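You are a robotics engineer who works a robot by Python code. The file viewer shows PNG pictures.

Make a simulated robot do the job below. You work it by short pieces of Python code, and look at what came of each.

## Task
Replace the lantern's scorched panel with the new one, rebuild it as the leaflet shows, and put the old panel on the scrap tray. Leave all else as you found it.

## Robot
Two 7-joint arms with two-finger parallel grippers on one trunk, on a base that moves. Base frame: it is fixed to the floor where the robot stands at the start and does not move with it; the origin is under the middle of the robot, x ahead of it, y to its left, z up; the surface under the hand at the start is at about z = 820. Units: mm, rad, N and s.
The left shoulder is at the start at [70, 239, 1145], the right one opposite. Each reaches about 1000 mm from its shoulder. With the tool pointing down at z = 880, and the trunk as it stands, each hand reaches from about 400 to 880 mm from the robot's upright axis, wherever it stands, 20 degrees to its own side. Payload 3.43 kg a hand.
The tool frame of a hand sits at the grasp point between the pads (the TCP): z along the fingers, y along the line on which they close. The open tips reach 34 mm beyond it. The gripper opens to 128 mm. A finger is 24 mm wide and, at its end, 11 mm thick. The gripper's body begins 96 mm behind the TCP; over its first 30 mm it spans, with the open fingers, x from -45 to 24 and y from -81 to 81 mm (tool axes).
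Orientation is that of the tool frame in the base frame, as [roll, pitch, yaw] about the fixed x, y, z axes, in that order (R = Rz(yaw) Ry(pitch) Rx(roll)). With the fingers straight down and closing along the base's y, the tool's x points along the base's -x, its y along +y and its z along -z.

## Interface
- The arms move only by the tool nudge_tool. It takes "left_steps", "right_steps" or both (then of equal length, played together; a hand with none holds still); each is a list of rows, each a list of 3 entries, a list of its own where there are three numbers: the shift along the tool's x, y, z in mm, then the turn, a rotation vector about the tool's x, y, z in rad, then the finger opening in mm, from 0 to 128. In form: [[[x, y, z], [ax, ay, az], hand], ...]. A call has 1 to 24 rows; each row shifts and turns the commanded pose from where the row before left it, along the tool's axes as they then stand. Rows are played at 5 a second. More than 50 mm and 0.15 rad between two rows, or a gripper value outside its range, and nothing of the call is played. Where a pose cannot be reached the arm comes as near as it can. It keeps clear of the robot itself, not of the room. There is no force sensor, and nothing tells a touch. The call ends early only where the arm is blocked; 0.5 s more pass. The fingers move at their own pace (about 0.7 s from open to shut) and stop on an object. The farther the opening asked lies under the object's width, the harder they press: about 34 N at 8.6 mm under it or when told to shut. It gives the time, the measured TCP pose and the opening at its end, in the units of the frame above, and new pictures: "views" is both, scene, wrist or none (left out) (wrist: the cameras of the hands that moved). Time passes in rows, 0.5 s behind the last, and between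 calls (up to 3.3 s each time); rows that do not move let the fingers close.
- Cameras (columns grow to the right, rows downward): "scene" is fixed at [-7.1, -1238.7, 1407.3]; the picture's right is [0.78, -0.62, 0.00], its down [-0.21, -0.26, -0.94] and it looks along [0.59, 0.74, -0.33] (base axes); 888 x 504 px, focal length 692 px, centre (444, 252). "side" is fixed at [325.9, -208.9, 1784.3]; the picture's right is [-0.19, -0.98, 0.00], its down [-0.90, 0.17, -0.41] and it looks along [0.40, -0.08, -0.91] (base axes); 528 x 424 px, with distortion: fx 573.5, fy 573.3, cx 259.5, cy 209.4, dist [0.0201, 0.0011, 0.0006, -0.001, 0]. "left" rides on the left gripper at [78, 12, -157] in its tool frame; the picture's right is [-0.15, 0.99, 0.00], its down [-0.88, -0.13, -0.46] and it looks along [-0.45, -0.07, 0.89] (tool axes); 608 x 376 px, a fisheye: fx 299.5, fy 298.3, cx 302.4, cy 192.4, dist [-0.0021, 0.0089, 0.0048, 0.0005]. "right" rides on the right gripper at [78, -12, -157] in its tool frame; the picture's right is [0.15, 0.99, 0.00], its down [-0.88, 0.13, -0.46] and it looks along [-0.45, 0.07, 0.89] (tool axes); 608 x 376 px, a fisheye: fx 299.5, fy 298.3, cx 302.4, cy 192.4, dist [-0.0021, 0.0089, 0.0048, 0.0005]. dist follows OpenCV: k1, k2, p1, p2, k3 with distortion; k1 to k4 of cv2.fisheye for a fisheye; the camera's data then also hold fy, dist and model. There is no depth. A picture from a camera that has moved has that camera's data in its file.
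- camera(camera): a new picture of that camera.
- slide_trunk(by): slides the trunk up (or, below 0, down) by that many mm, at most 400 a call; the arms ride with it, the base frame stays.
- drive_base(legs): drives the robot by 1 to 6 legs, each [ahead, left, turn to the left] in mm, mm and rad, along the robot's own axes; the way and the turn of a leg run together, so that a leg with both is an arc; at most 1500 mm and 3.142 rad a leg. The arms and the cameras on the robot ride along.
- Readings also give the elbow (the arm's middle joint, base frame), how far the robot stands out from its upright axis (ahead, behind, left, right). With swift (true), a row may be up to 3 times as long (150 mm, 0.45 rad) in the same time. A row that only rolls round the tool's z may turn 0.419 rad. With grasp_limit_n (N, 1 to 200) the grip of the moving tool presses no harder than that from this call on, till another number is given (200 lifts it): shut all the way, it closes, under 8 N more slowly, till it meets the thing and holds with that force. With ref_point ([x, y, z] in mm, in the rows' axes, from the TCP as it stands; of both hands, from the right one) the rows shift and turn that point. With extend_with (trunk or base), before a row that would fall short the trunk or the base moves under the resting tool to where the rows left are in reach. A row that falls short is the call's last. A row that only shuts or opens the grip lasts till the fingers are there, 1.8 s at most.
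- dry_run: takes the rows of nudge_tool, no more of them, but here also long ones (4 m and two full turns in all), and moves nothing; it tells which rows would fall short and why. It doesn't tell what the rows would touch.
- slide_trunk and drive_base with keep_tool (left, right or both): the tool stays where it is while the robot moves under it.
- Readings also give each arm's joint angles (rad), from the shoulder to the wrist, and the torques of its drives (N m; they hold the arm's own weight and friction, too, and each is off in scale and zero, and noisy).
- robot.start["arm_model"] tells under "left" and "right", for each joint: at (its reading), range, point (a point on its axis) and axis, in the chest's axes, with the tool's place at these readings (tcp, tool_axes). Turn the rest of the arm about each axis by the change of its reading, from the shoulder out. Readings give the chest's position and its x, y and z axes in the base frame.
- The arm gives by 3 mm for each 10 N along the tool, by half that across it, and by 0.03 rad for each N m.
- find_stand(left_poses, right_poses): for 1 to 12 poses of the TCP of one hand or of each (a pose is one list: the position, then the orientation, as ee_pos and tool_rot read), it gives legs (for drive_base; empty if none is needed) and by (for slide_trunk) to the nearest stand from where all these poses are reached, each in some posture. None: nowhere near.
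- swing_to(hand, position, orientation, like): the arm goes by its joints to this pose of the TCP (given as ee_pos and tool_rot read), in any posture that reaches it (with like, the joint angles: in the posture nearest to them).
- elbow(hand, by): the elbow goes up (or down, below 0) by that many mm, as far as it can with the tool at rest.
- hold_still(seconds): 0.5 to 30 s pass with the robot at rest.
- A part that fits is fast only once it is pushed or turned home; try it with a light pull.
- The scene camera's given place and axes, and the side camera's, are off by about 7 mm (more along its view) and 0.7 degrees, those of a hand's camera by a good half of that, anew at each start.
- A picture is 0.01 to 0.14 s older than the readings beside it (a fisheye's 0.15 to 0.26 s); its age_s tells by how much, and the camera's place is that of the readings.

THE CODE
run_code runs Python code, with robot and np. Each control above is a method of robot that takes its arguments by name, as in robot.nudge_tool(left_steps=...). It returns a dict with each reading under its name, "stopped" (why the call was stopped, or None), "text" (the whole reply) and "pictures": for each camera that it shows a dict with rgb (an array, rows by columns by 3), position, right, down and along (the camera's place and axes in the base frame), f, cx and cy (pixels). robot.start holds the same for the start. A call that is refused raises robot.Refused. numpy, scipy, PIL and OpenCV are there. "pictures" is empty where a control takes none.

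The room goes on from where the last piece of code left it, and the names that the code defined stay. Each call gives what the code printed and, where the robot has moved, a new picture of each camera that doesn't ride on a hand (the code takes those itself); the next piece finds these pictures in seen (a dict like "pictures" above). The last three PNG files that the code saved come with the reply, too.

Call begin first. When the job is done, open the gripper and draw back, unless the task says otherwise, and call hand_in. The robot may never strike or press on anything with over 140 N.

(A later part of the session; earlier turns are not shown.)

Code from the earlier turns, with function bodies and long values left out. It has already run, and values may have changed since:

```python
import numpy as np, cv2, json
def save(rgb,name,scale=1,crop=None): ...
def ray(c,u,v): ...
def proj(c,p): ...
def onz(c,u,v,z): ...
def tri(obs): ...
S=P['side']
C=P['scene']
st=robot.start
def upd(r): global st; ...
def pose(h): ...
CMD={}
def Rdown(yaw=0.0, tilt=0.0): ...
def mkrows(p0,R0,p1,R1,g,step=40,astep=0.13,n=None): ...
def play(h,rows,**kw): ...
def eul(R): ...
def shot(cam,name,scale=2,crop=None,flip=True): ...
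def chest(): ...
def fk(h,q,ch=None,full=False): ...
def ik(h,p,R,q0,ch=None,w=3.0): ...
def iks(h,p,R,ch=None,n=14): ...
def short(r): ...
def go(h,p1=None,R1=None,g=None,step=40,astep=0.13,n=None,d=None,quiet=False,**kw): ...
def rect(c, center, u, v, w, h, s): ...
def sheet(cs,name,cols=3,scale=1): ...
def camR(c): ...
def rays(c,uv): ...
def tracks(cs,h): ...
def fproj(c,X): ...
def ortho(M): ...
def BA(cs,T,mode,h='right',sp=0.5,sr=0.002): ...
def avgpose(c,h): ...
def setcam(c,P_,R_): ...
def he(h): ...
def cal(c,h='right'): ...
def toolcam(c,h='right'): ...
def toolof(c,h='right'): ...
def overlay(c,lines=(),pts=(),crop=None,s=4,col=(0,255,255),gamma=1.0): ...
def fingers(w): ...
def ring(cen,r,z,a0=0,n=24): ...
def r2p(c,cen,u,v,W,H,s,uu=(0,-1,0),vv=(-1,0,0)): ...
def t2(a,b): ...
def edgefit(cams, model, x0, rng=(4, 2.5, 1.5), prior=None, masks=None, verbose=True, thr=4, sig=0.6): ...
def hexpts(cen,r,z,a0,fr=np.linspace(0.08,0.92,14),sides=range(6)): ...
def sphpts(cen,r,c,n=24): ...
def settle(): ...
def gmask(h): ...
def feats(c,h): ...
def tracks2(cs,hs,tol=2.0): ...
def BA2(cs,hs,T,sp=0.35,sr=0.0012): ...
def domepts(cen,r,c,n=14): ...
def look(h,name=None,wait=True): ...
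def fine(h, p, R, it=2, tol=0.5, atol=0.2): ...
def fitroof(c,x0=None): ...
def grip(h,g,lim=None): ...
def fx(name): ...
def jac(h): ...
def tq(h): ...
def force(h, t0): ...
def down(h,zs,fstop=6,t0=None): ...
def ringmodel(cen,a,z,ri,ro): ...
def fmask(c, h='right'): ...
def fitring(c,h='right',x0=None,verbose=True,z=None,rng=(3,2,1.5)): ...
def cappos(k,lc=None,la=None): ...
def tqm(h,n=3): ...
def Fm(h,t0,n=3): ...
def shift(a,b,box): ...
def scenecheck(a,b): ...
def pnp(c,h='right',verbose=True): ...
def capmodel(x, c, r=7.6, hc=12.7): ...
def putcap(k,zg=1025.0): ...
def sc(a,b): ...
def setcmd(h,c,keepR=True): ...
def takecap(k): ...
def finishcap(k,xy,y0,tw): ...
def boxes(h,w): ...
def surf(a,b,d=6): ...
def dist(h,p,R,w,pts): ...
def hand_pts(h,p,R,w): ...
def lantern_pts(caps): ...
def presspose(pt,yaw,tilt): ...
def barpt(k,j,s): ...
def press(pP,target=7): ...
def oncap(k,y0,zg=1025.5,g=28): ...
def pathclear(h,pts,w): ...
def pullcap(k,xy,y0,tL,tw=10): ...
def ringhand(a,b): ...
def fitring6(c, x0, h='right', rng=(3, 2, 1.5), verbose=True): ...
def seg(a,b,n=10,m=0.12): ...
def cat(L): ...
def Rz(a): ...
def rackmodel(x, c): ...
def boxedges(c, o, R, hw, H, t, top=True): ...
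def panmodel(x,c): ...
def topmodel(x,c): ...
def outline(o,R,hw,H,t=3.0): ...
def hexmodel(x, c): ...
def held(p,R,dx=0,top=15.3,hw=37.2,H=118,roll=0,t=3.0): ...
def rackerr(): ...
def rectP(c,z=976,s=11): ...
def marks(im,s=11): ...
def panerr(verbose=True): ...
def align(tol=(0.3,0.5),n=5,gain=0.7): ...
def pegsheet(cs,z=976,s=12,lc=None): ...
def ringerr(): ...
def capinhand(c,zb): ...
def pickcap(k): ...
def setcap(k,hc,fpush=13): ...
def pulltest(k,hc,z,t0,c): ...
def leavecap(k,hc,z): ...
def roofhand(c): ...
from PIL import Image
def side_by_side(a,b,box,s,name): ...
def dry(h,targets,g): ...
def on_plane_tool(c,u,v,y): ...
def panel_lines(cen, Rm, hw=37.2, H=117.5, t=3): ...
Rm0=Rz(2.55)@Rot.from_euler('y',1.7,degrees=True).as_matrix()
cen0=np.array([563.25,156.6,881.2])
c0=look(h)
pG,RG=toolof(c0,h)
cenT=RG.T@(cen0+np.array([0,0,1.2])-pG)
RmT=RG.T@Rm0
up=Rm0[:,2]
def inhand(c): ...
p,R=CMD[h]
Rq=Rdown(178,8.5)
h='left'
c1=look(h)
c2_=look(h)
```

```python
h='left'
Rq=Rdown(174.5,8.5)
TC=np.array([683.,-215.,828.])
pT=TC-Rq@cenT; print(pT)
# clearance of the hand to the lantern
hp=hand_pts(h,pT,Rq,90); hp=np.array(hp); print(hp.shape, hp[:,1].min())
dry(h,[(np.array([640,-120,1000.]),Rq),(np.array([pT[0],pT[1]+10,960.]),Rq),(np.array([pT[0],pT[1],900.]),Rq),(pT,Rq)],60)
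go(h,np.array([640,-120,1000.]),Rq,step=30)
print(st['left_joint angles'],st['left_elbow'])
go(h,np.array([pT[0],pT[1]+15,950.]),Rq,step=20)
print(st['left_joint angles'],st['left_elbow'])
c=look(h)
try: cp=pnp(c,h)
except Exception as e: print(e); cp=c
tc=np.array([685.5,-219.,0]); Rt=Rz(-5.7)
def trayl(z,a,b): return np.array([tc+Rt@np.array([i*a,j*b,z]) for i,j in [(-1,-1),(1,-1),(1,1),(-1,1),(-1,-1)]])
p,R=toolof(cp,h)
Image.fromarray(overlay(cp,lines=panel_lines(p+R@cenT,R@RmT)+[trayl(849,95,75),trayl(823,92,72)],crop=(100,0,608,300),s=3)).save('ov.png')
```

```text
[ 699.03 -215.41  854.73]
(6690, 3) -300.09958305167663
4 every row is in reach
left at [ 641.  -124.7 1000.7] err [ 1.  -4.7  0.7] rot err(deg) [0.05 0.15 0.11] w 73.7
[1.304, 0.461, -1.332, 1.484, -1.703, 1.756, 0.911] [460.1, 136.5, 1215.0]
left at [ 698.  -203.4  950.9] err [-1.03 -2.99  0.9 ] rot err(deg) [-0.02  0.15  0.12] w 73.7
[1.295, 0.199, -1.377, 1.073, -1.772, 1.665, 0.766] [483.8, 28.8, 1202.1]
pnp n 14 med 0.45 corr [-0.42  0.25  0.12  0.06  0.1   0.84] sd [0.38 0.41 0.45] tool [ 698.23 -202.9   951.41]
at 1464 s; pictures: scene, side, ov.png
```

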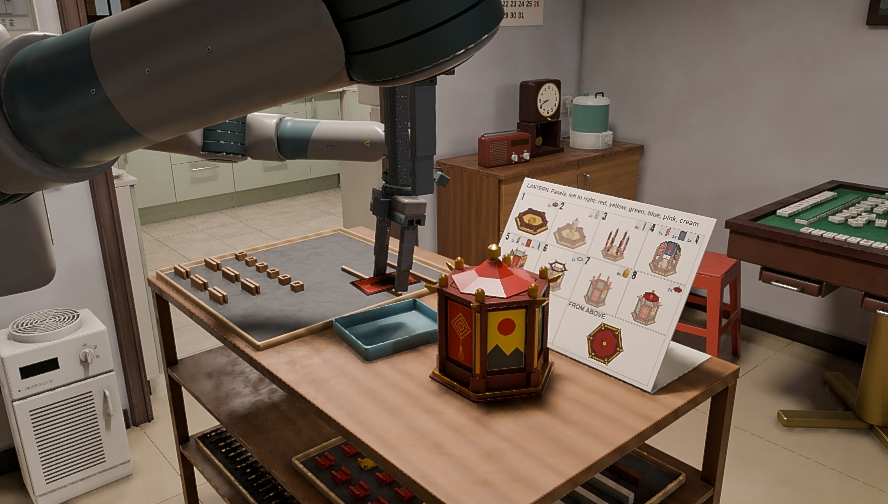

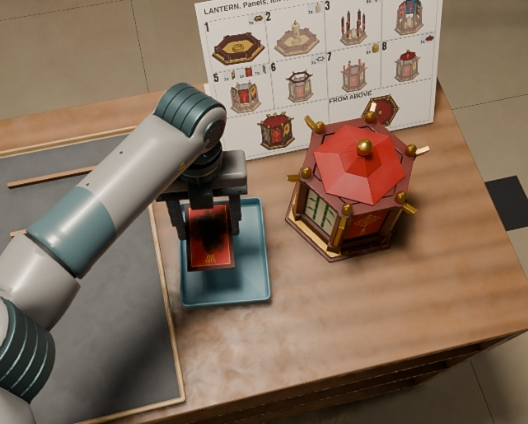

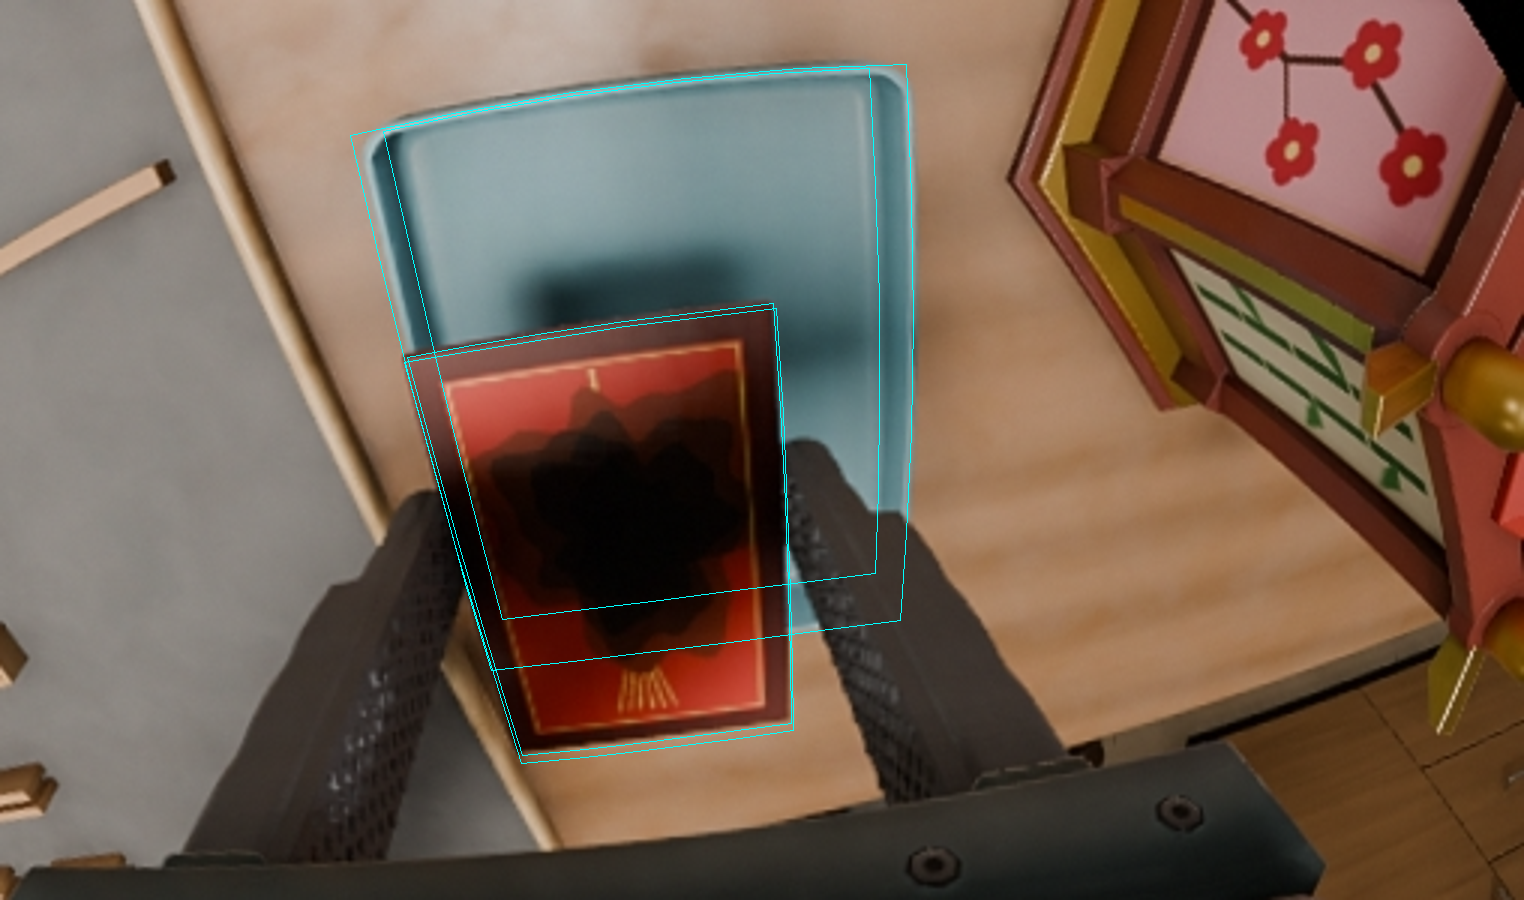

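```python
h='left'
Rq=Rdown(174.5,3.0)
def lowpts(p,R):
    P=np.vstack(panel_lines(p+R@cenT,R@RmT)); tips=np.array([p+R@np.array([x,0,34]) for x in (-12,12)])
    return P[:,2].min(), tips[:,2].min(), P[:,2].max()
pT=np.array([699.,-215.,885.])
go(h,pT,Rq,step=12)
go(h,np.array([699,-215.,868.]),Rq,step=5)
print(st['left_joint angles'],st['left_elbow'], lowpts(*pose(h)))
c=look(h)
try: cp=pnp(c,h)
except Exception as e: print(e); cp=c
tc=np.array([685.5,-220.3,0])
p,R=toolof(cp,h)
Image.fromarray(overlay(cp,lines=panel_lines(p+R@cenT,R@RmT)+[trayl(849,95,74),trayl(823,92,71)],crop=(100,0,608,300),s=3)).save('ov.png')
sa=fx('scene'); save(sa['rgb'],'a.png',scale=7,crop=(320,250,460,370))
```

```text
left at [ 699.  -217.9  888.4] err [ 0.  -2.9  3.4] rot err(deg) [-0.16 -0.12  0.12] w 73.7
left at [ 699.7 -217.7  871.2] err [ 0.7 -2.7  3.2] rot err(deg) [-0.33 -0.1   0.02] w 73.7
[1.196, 0.183, -1.428, 1.07, -1.89, 1.484, 0.785] [469.8, 21.8, 1156.4] (np.float64(835.5511593181477), np.float64(836.6432721715856), np.float64(850.5259869773038))
pnp: few 4
at 1467 s; pictures: scene, side, ov.png, a.png
```

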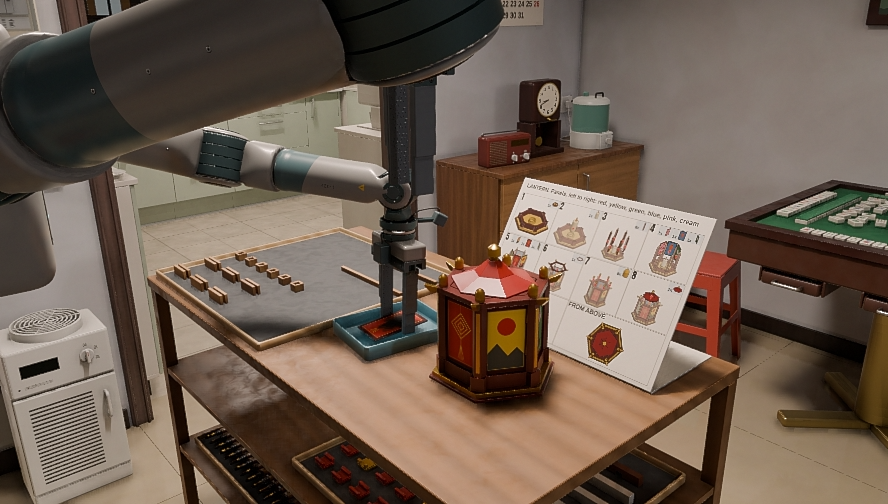

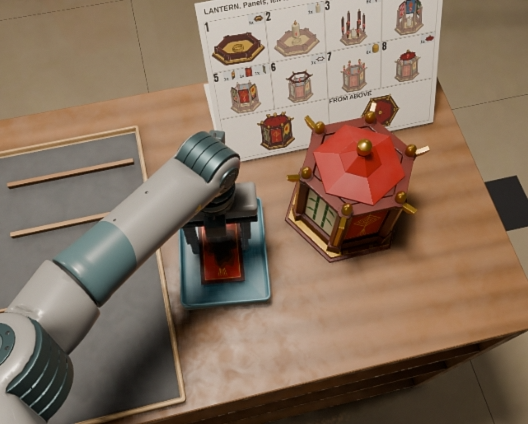

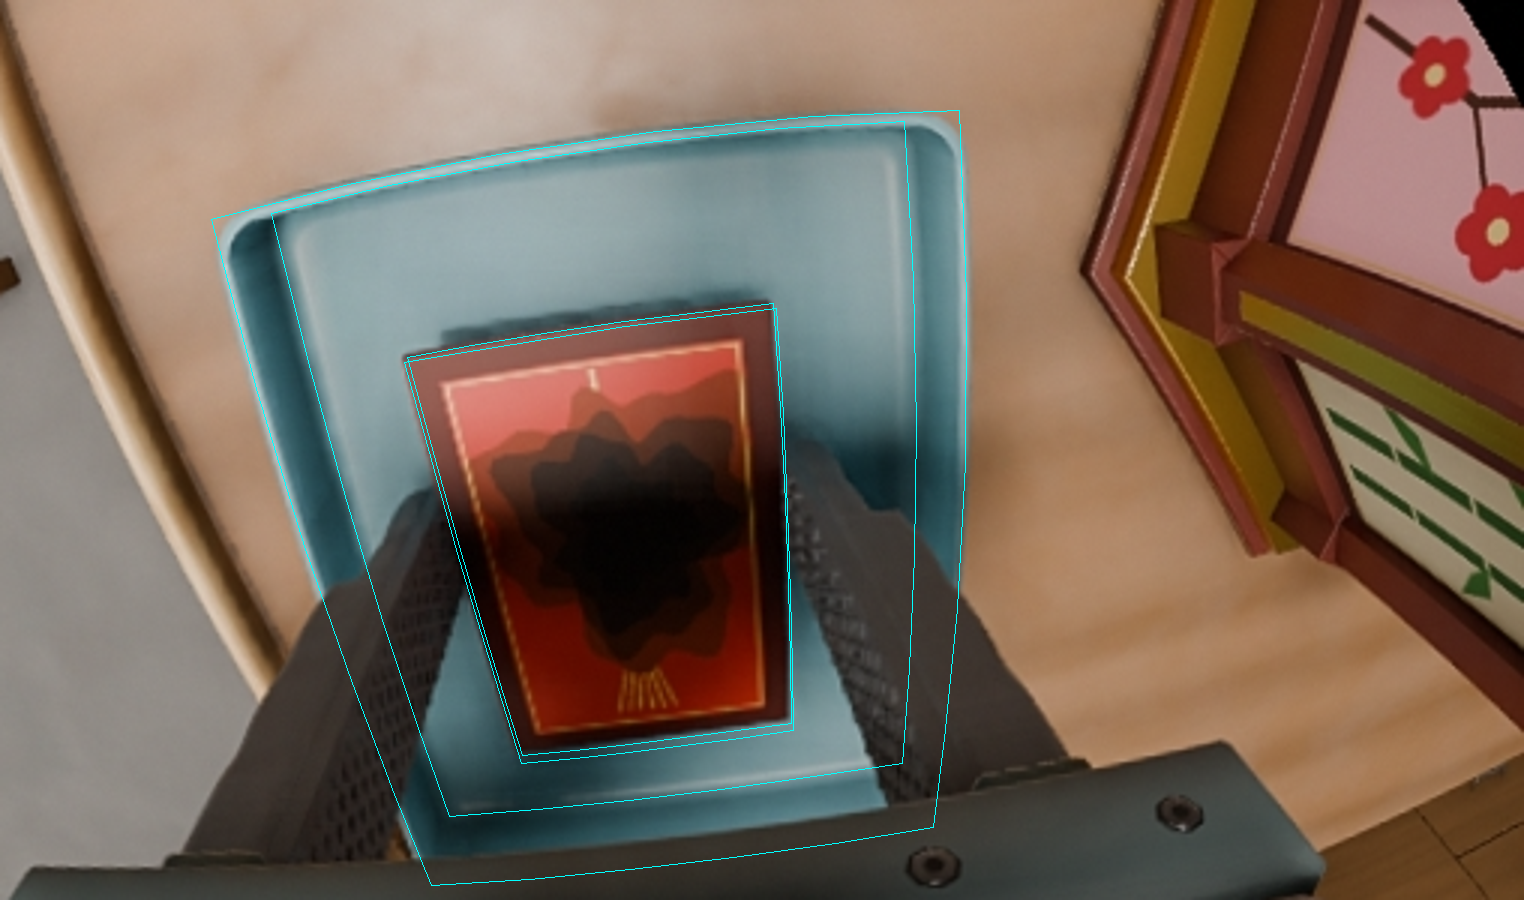

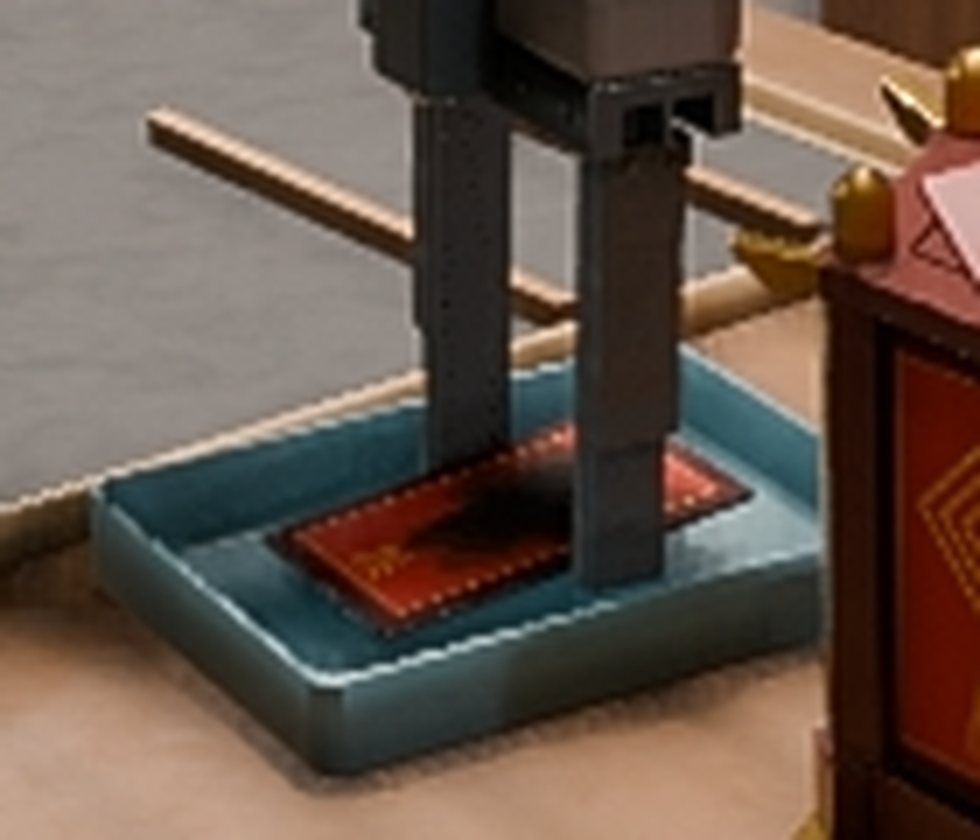

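```python
h='left'
p,R=CMD[h]
go(h,p+np.array([0,0,-4]),R,step=2,quiet=True)
t0=tqm(h,4)
cb=look(h)
for k in range(8):
    p,R=CMD[h]
    go(h,p+np.array([0,0,-1.5]),R,step=2,quiet=True)
    F=Fm(h,t0); pp=pose(h)
    print(CMD[h][0][2],pp[0],np.round(lowpts(*pp),1),F)
    if F[2]<-2.5 or lowpts(*pp)[1]<822.5: break
c=look(h)
Image.fromarray(np.hstack([inhand(cb),inhand(c)])).save('ov.png')
sa=fx('scene'); save(sa['rgb'],'a.png',scale=7,crop=(320,250,460,370))
```

```text
862.5 [ 698.6 -217.5  862.6] [827.  828.  841.9] [-0.2 -0.2  0.1]
861.0 [ 698.  -218.7  863.5] [827.7 829.  842.9] [-0.6  0.1  0.6]
859.5 [ 698.7 -217.3  860.5] [824.8 826.  839.9] [-0.2  0.1 -0.1]
858.0 [ 699.2 -217.5  859.5] [823.8 824.9 838.9] [ 0.  -0.4 -0.2]
856.5 [ 699.4 -219.   858.3] [822.9 823.7 837.4] [ 0.5 -0.8 -1.6]
855.0 [ 699.2 -219.   858.1] [822.6 823.5 837.3] [-0.4 -0.4 -5. ]
at 1483 s; pictures: scene, side, ov.png, a.png
```

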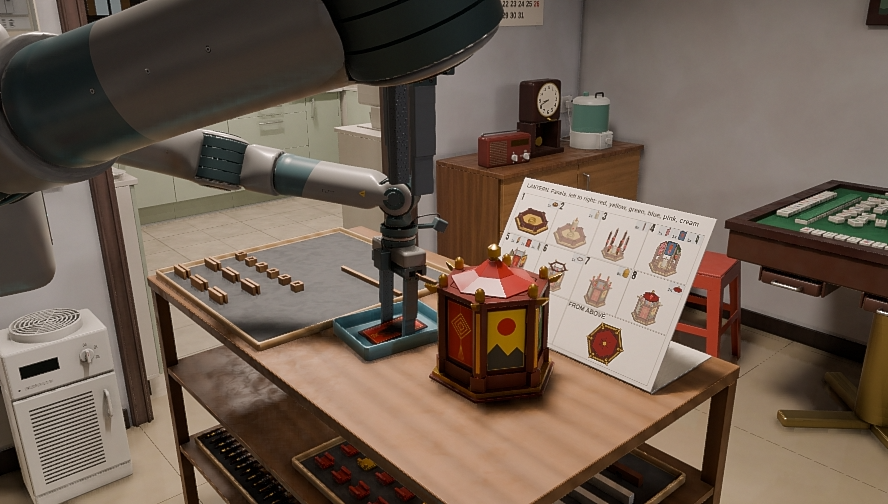

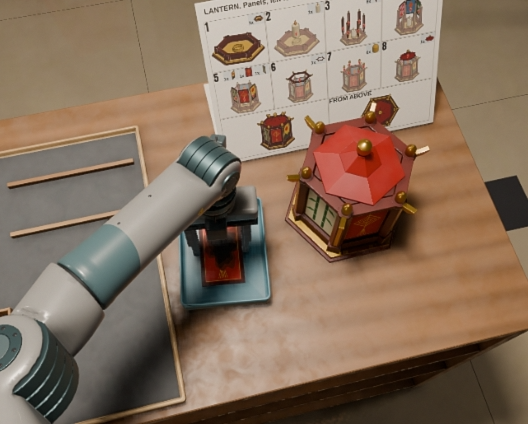

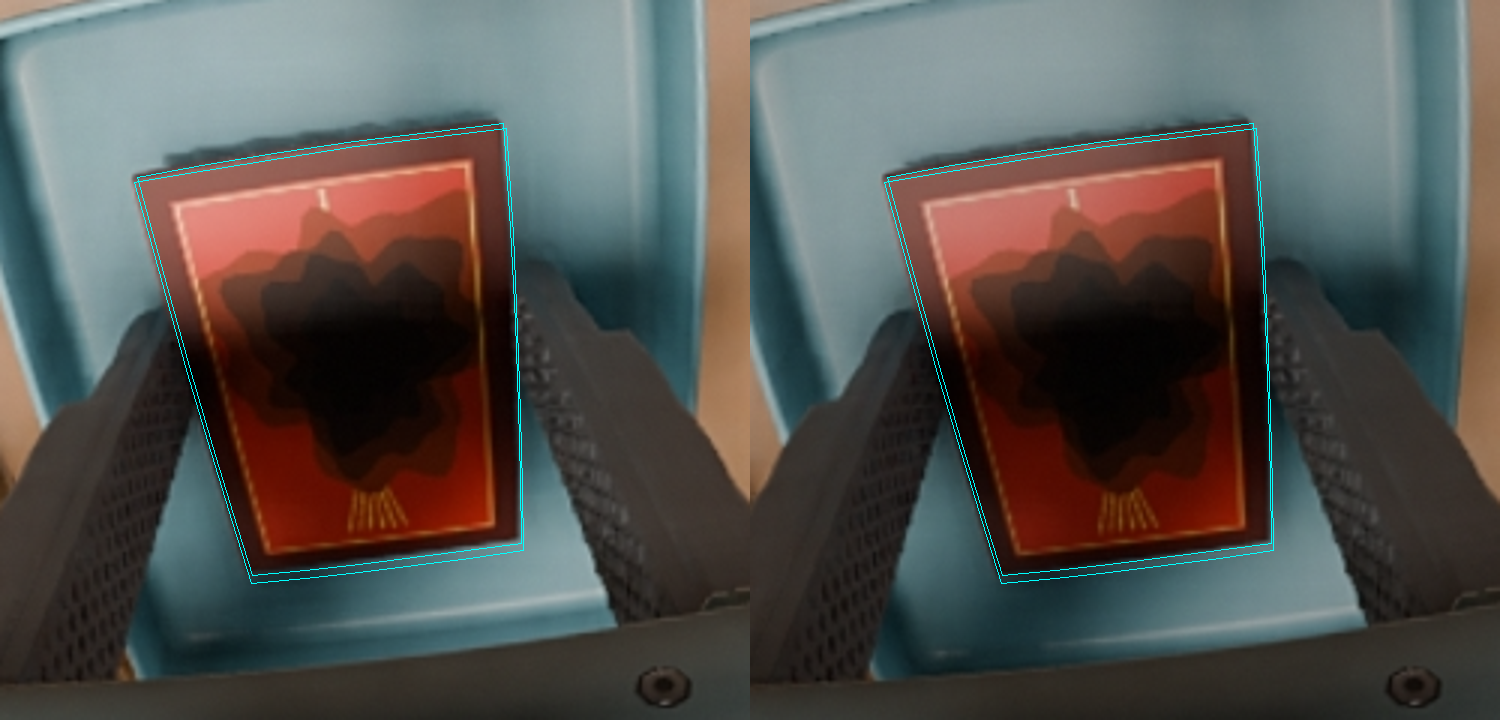

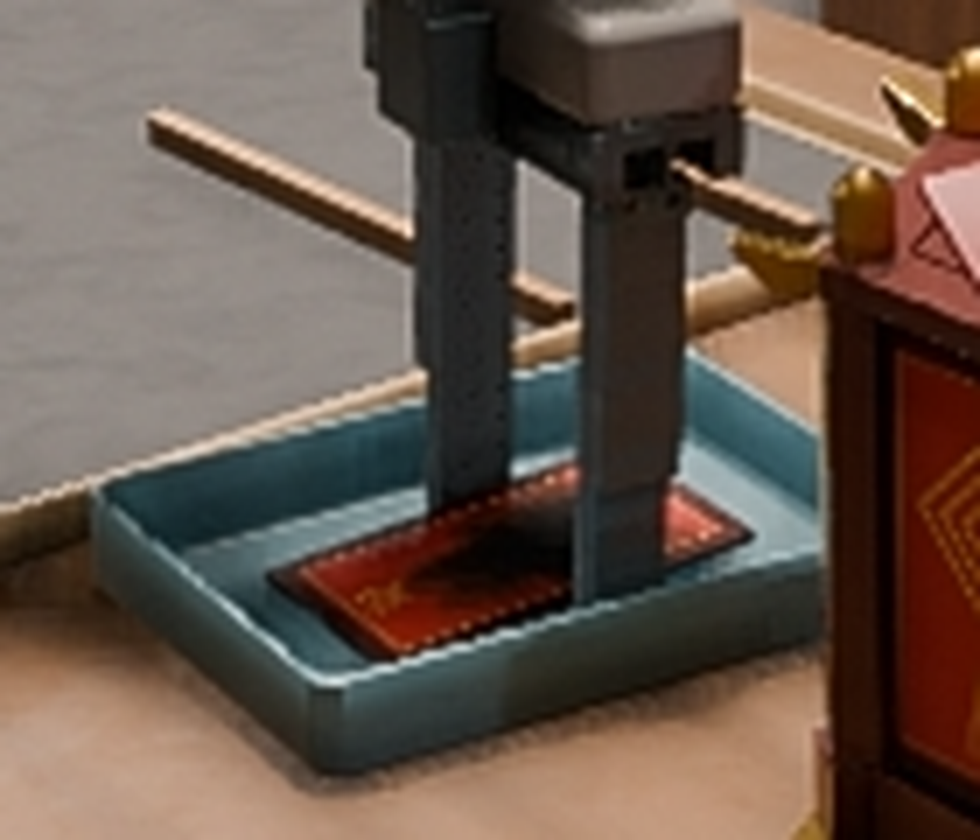

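```python
h='left'
p,R=CMD[h]
go(h,p+np.array([0,0,2.0]),R,step=2); print(Fm(h,t0))
grip(h,86)
c=look(h)
p,R=CMD[h]
go(h,p+np.array([0,0,40]),R,step=10)
go(h,p+np.array([-10,15,130]),R,step=25)
c2_=look(h)
save(c['rgb'],'a.png',scale=2); save(c2_['rgb'],'b.png',scale=2)
```

```text
left at [ 699.3 -219.1  858.1] err [ 0.3 -4.1  1.1] rot err(deg) [-0.27 -0.11  0.18] w 73.7
[-0.2 -0.5 -1. ]
grip left 85.7 [ 699.2 -218.9  858.2]
left at [ 699.6 -217.7  899.6] err [ 0.6 -2.7  2.6] rot err(deg) [-0.33 -0.1   0.19] w 85.7
left at [ 689.2 -201.9  988.2] err [ 0.2 -1.9  1.2] rot err(deg) [-0.05 -0.19  0.06] w 85.7
at 1490 s; pictures: scene, side, a.png, b.png
```

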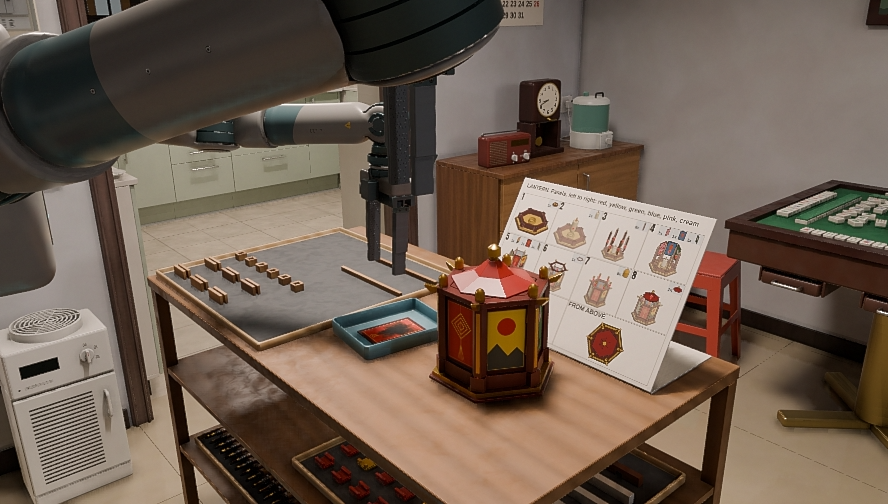

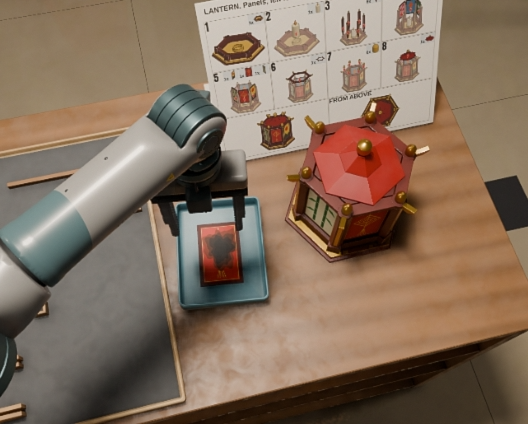

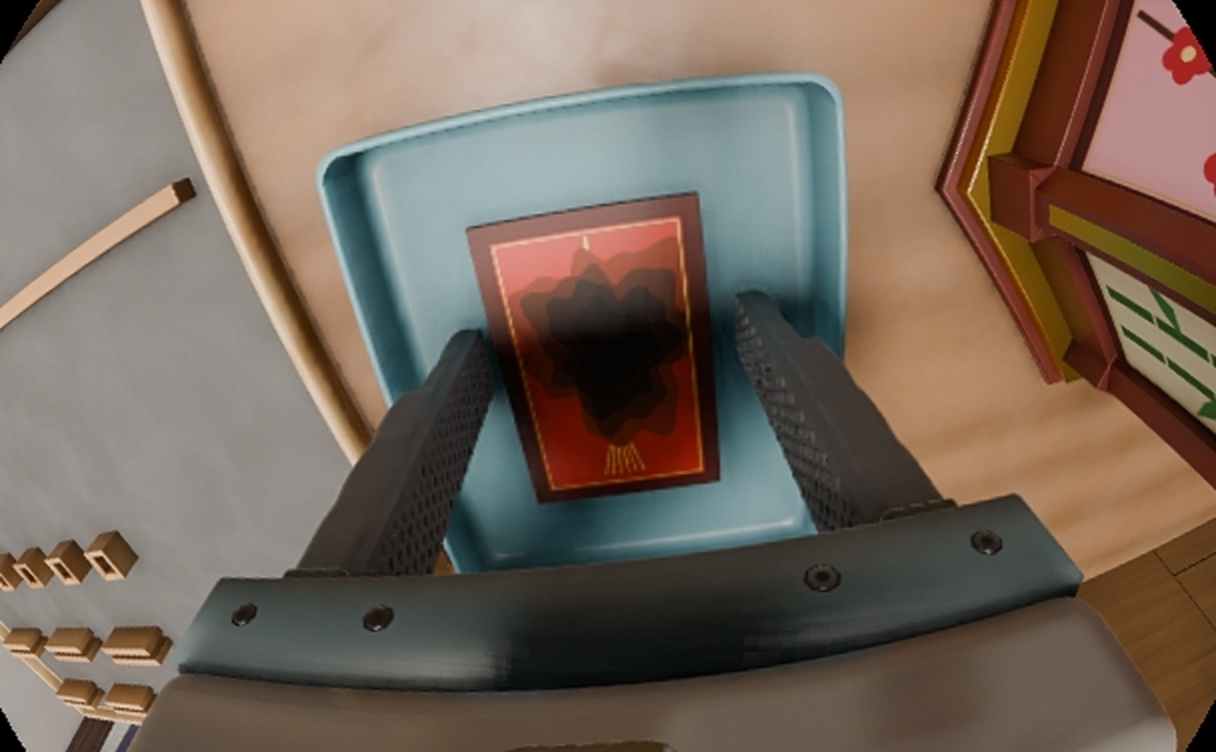

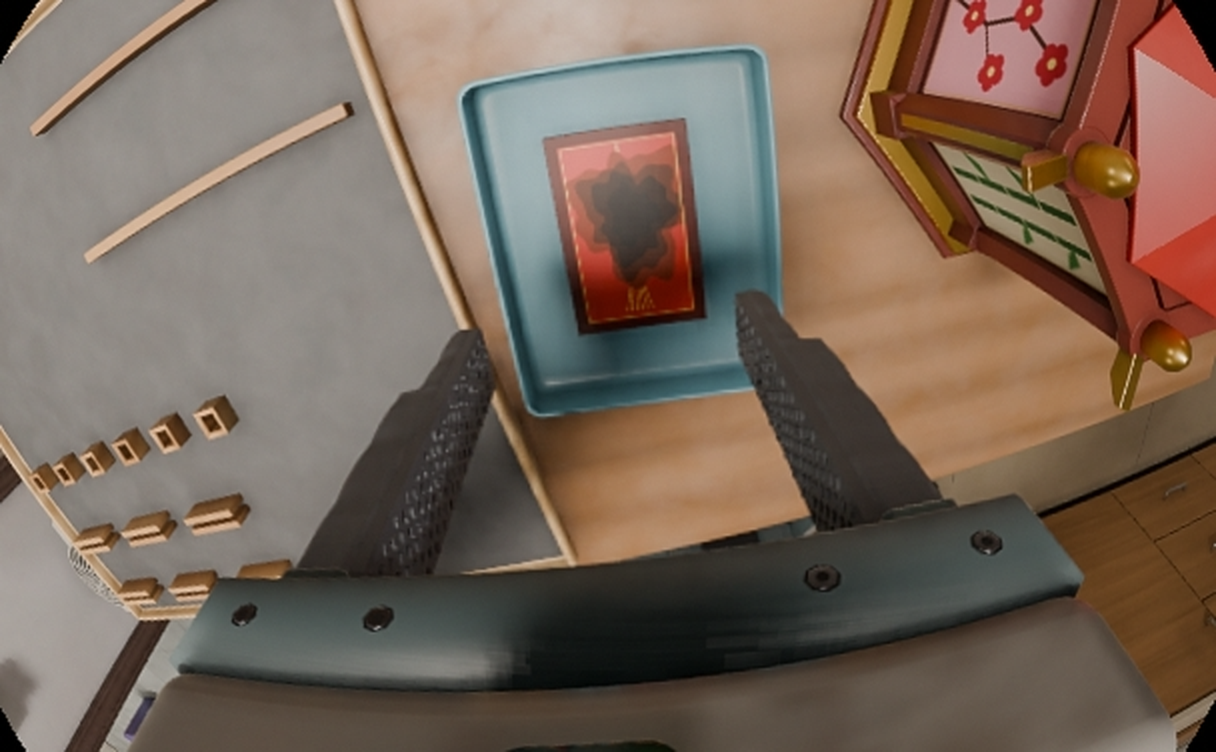

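```python
h='left'
cT=c2_
try: cT=pnp(c2_,h)
except Exception as e: print(e)
for u,v in [(462,88),(764,46),(533,416)]: print(onz(cT,u/2,v/2,849))
go(h,np.array([620,-120,1100.]),Rdown(175,0),g=100)
go(h,np.array([480,120,1180.]),Rdown(90,0))
grip('right',100,200); grip('left',100,200)
robot.hold_still(seconds=3)
a=fx('scene'); b=fx('side')
Image.fromarray(np.vstack([C['rgb'],a['rgb']]).astype(np.uint8)).resize((1332,1512),Image.BICUBIC).save('cmp1.png')
side_by_side(S['rgb'],b['rgb'],(0,0,528,424),2,'cmp2.png')
side_by_side(C['rgb'],a['rgb'],(415,235,570,410),5,'cmp3.png')
```

```text
pnp n 15 med 0.33 corr [-0.98 -0.13  0.12 -0.27  0.77  1.58] sd [0.37 0.41 0.46] tool [ 688.24 -201.19  988.31]
[ 785.19 -154.81  849.  ]
[ 772.19 -297.99  849.  ]
[ 600.6  -136.07  849.  ]
left at [ 620.8 -122.2 1100.6] err [ 0.8 -2.2  0.6] rot err(deg) [-0.12 -0.28  0.07] w 99.7
left at [ 481.1  119.4 1180.9] err [ 1.1 -0.6  0.9] rot err(deg) [-0.23 -0.09 -0.07] w 99.7
grip right 99.6 [ 462.3 -601.  1249.9]
grip left 99.7 [ 481.   119.3 1181. ]
at 1500 s; pictures: scene, side, cmp1.png, cmp3.png
```

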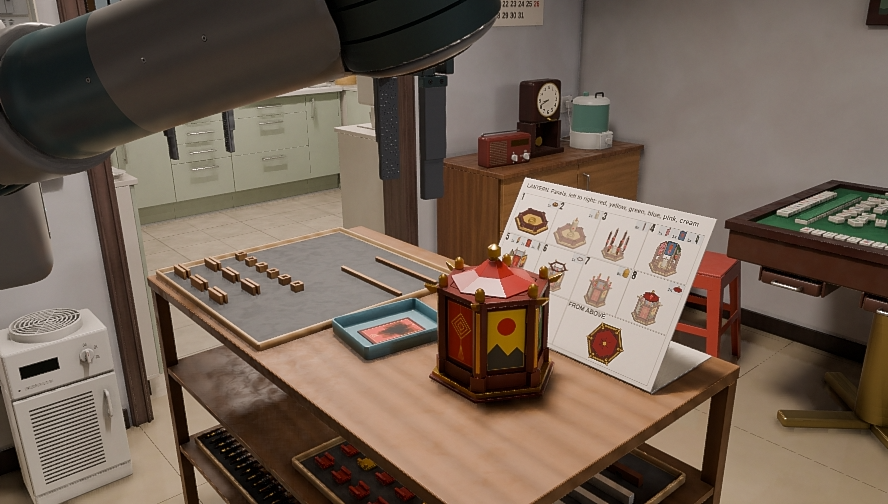

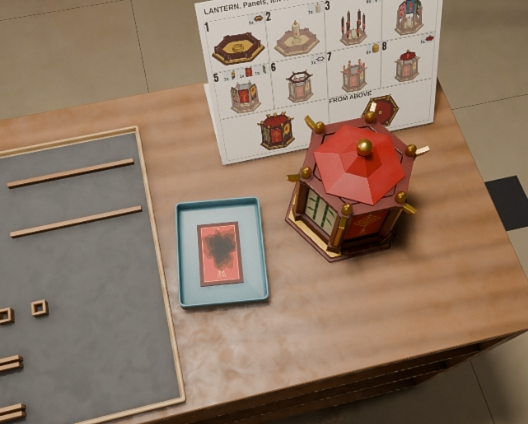

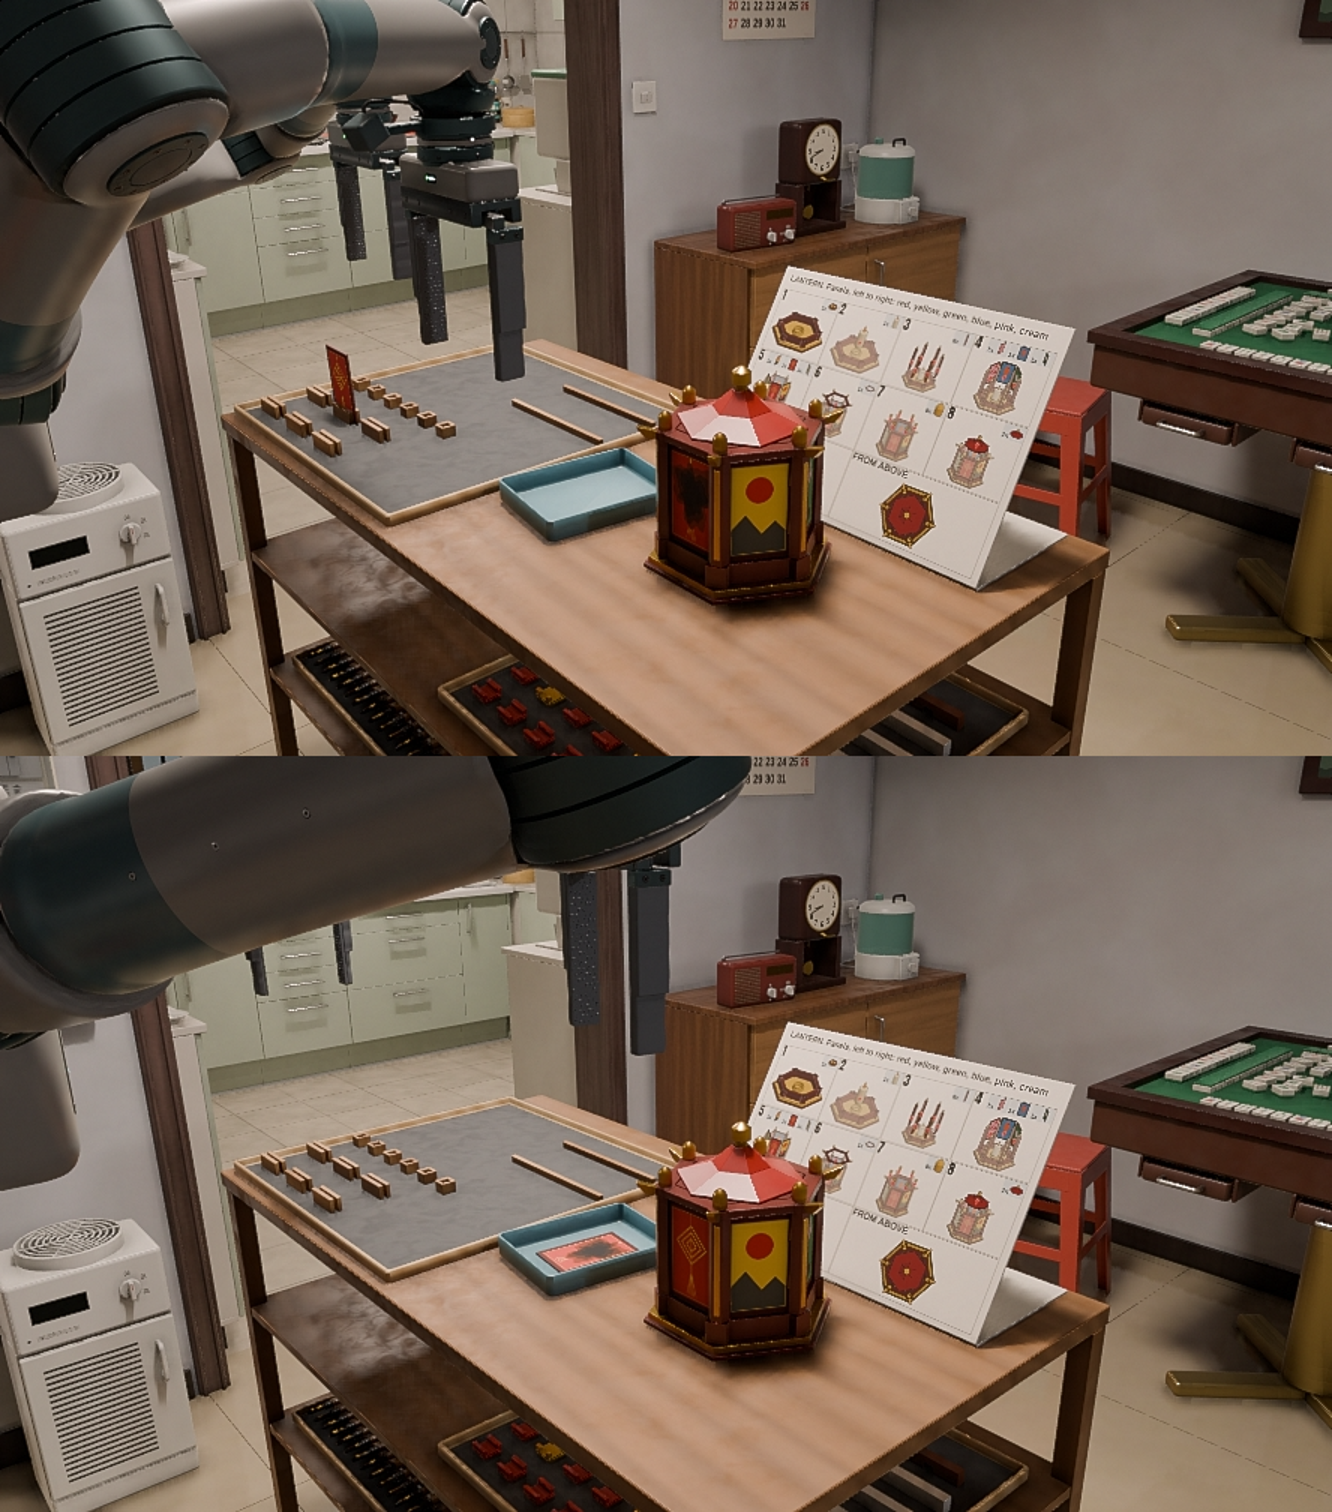

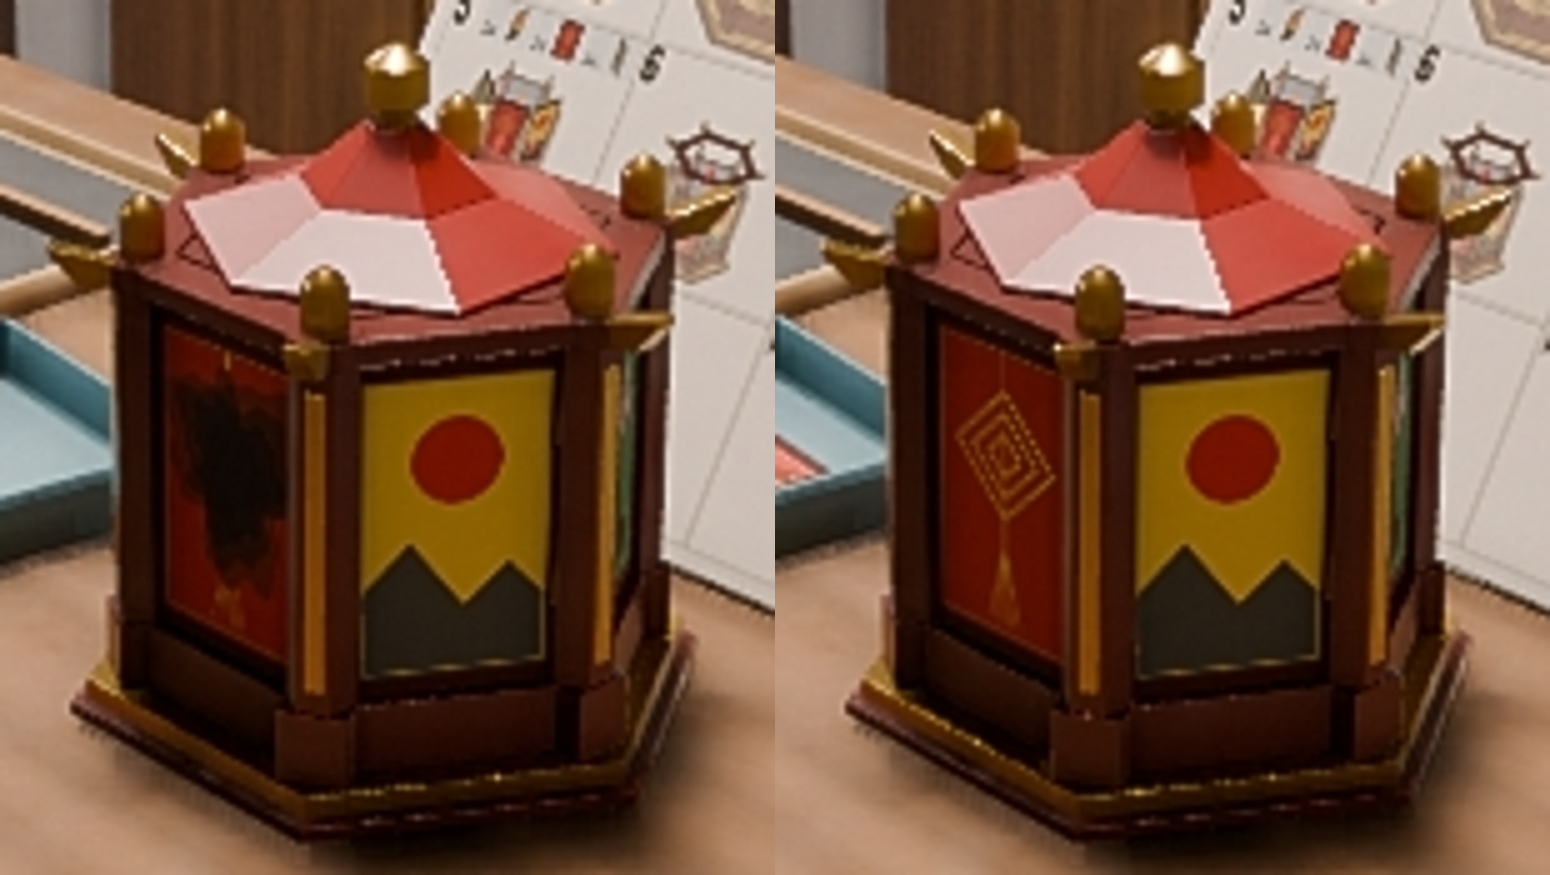

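Request:
hand_in()

```text
Handed in.
```

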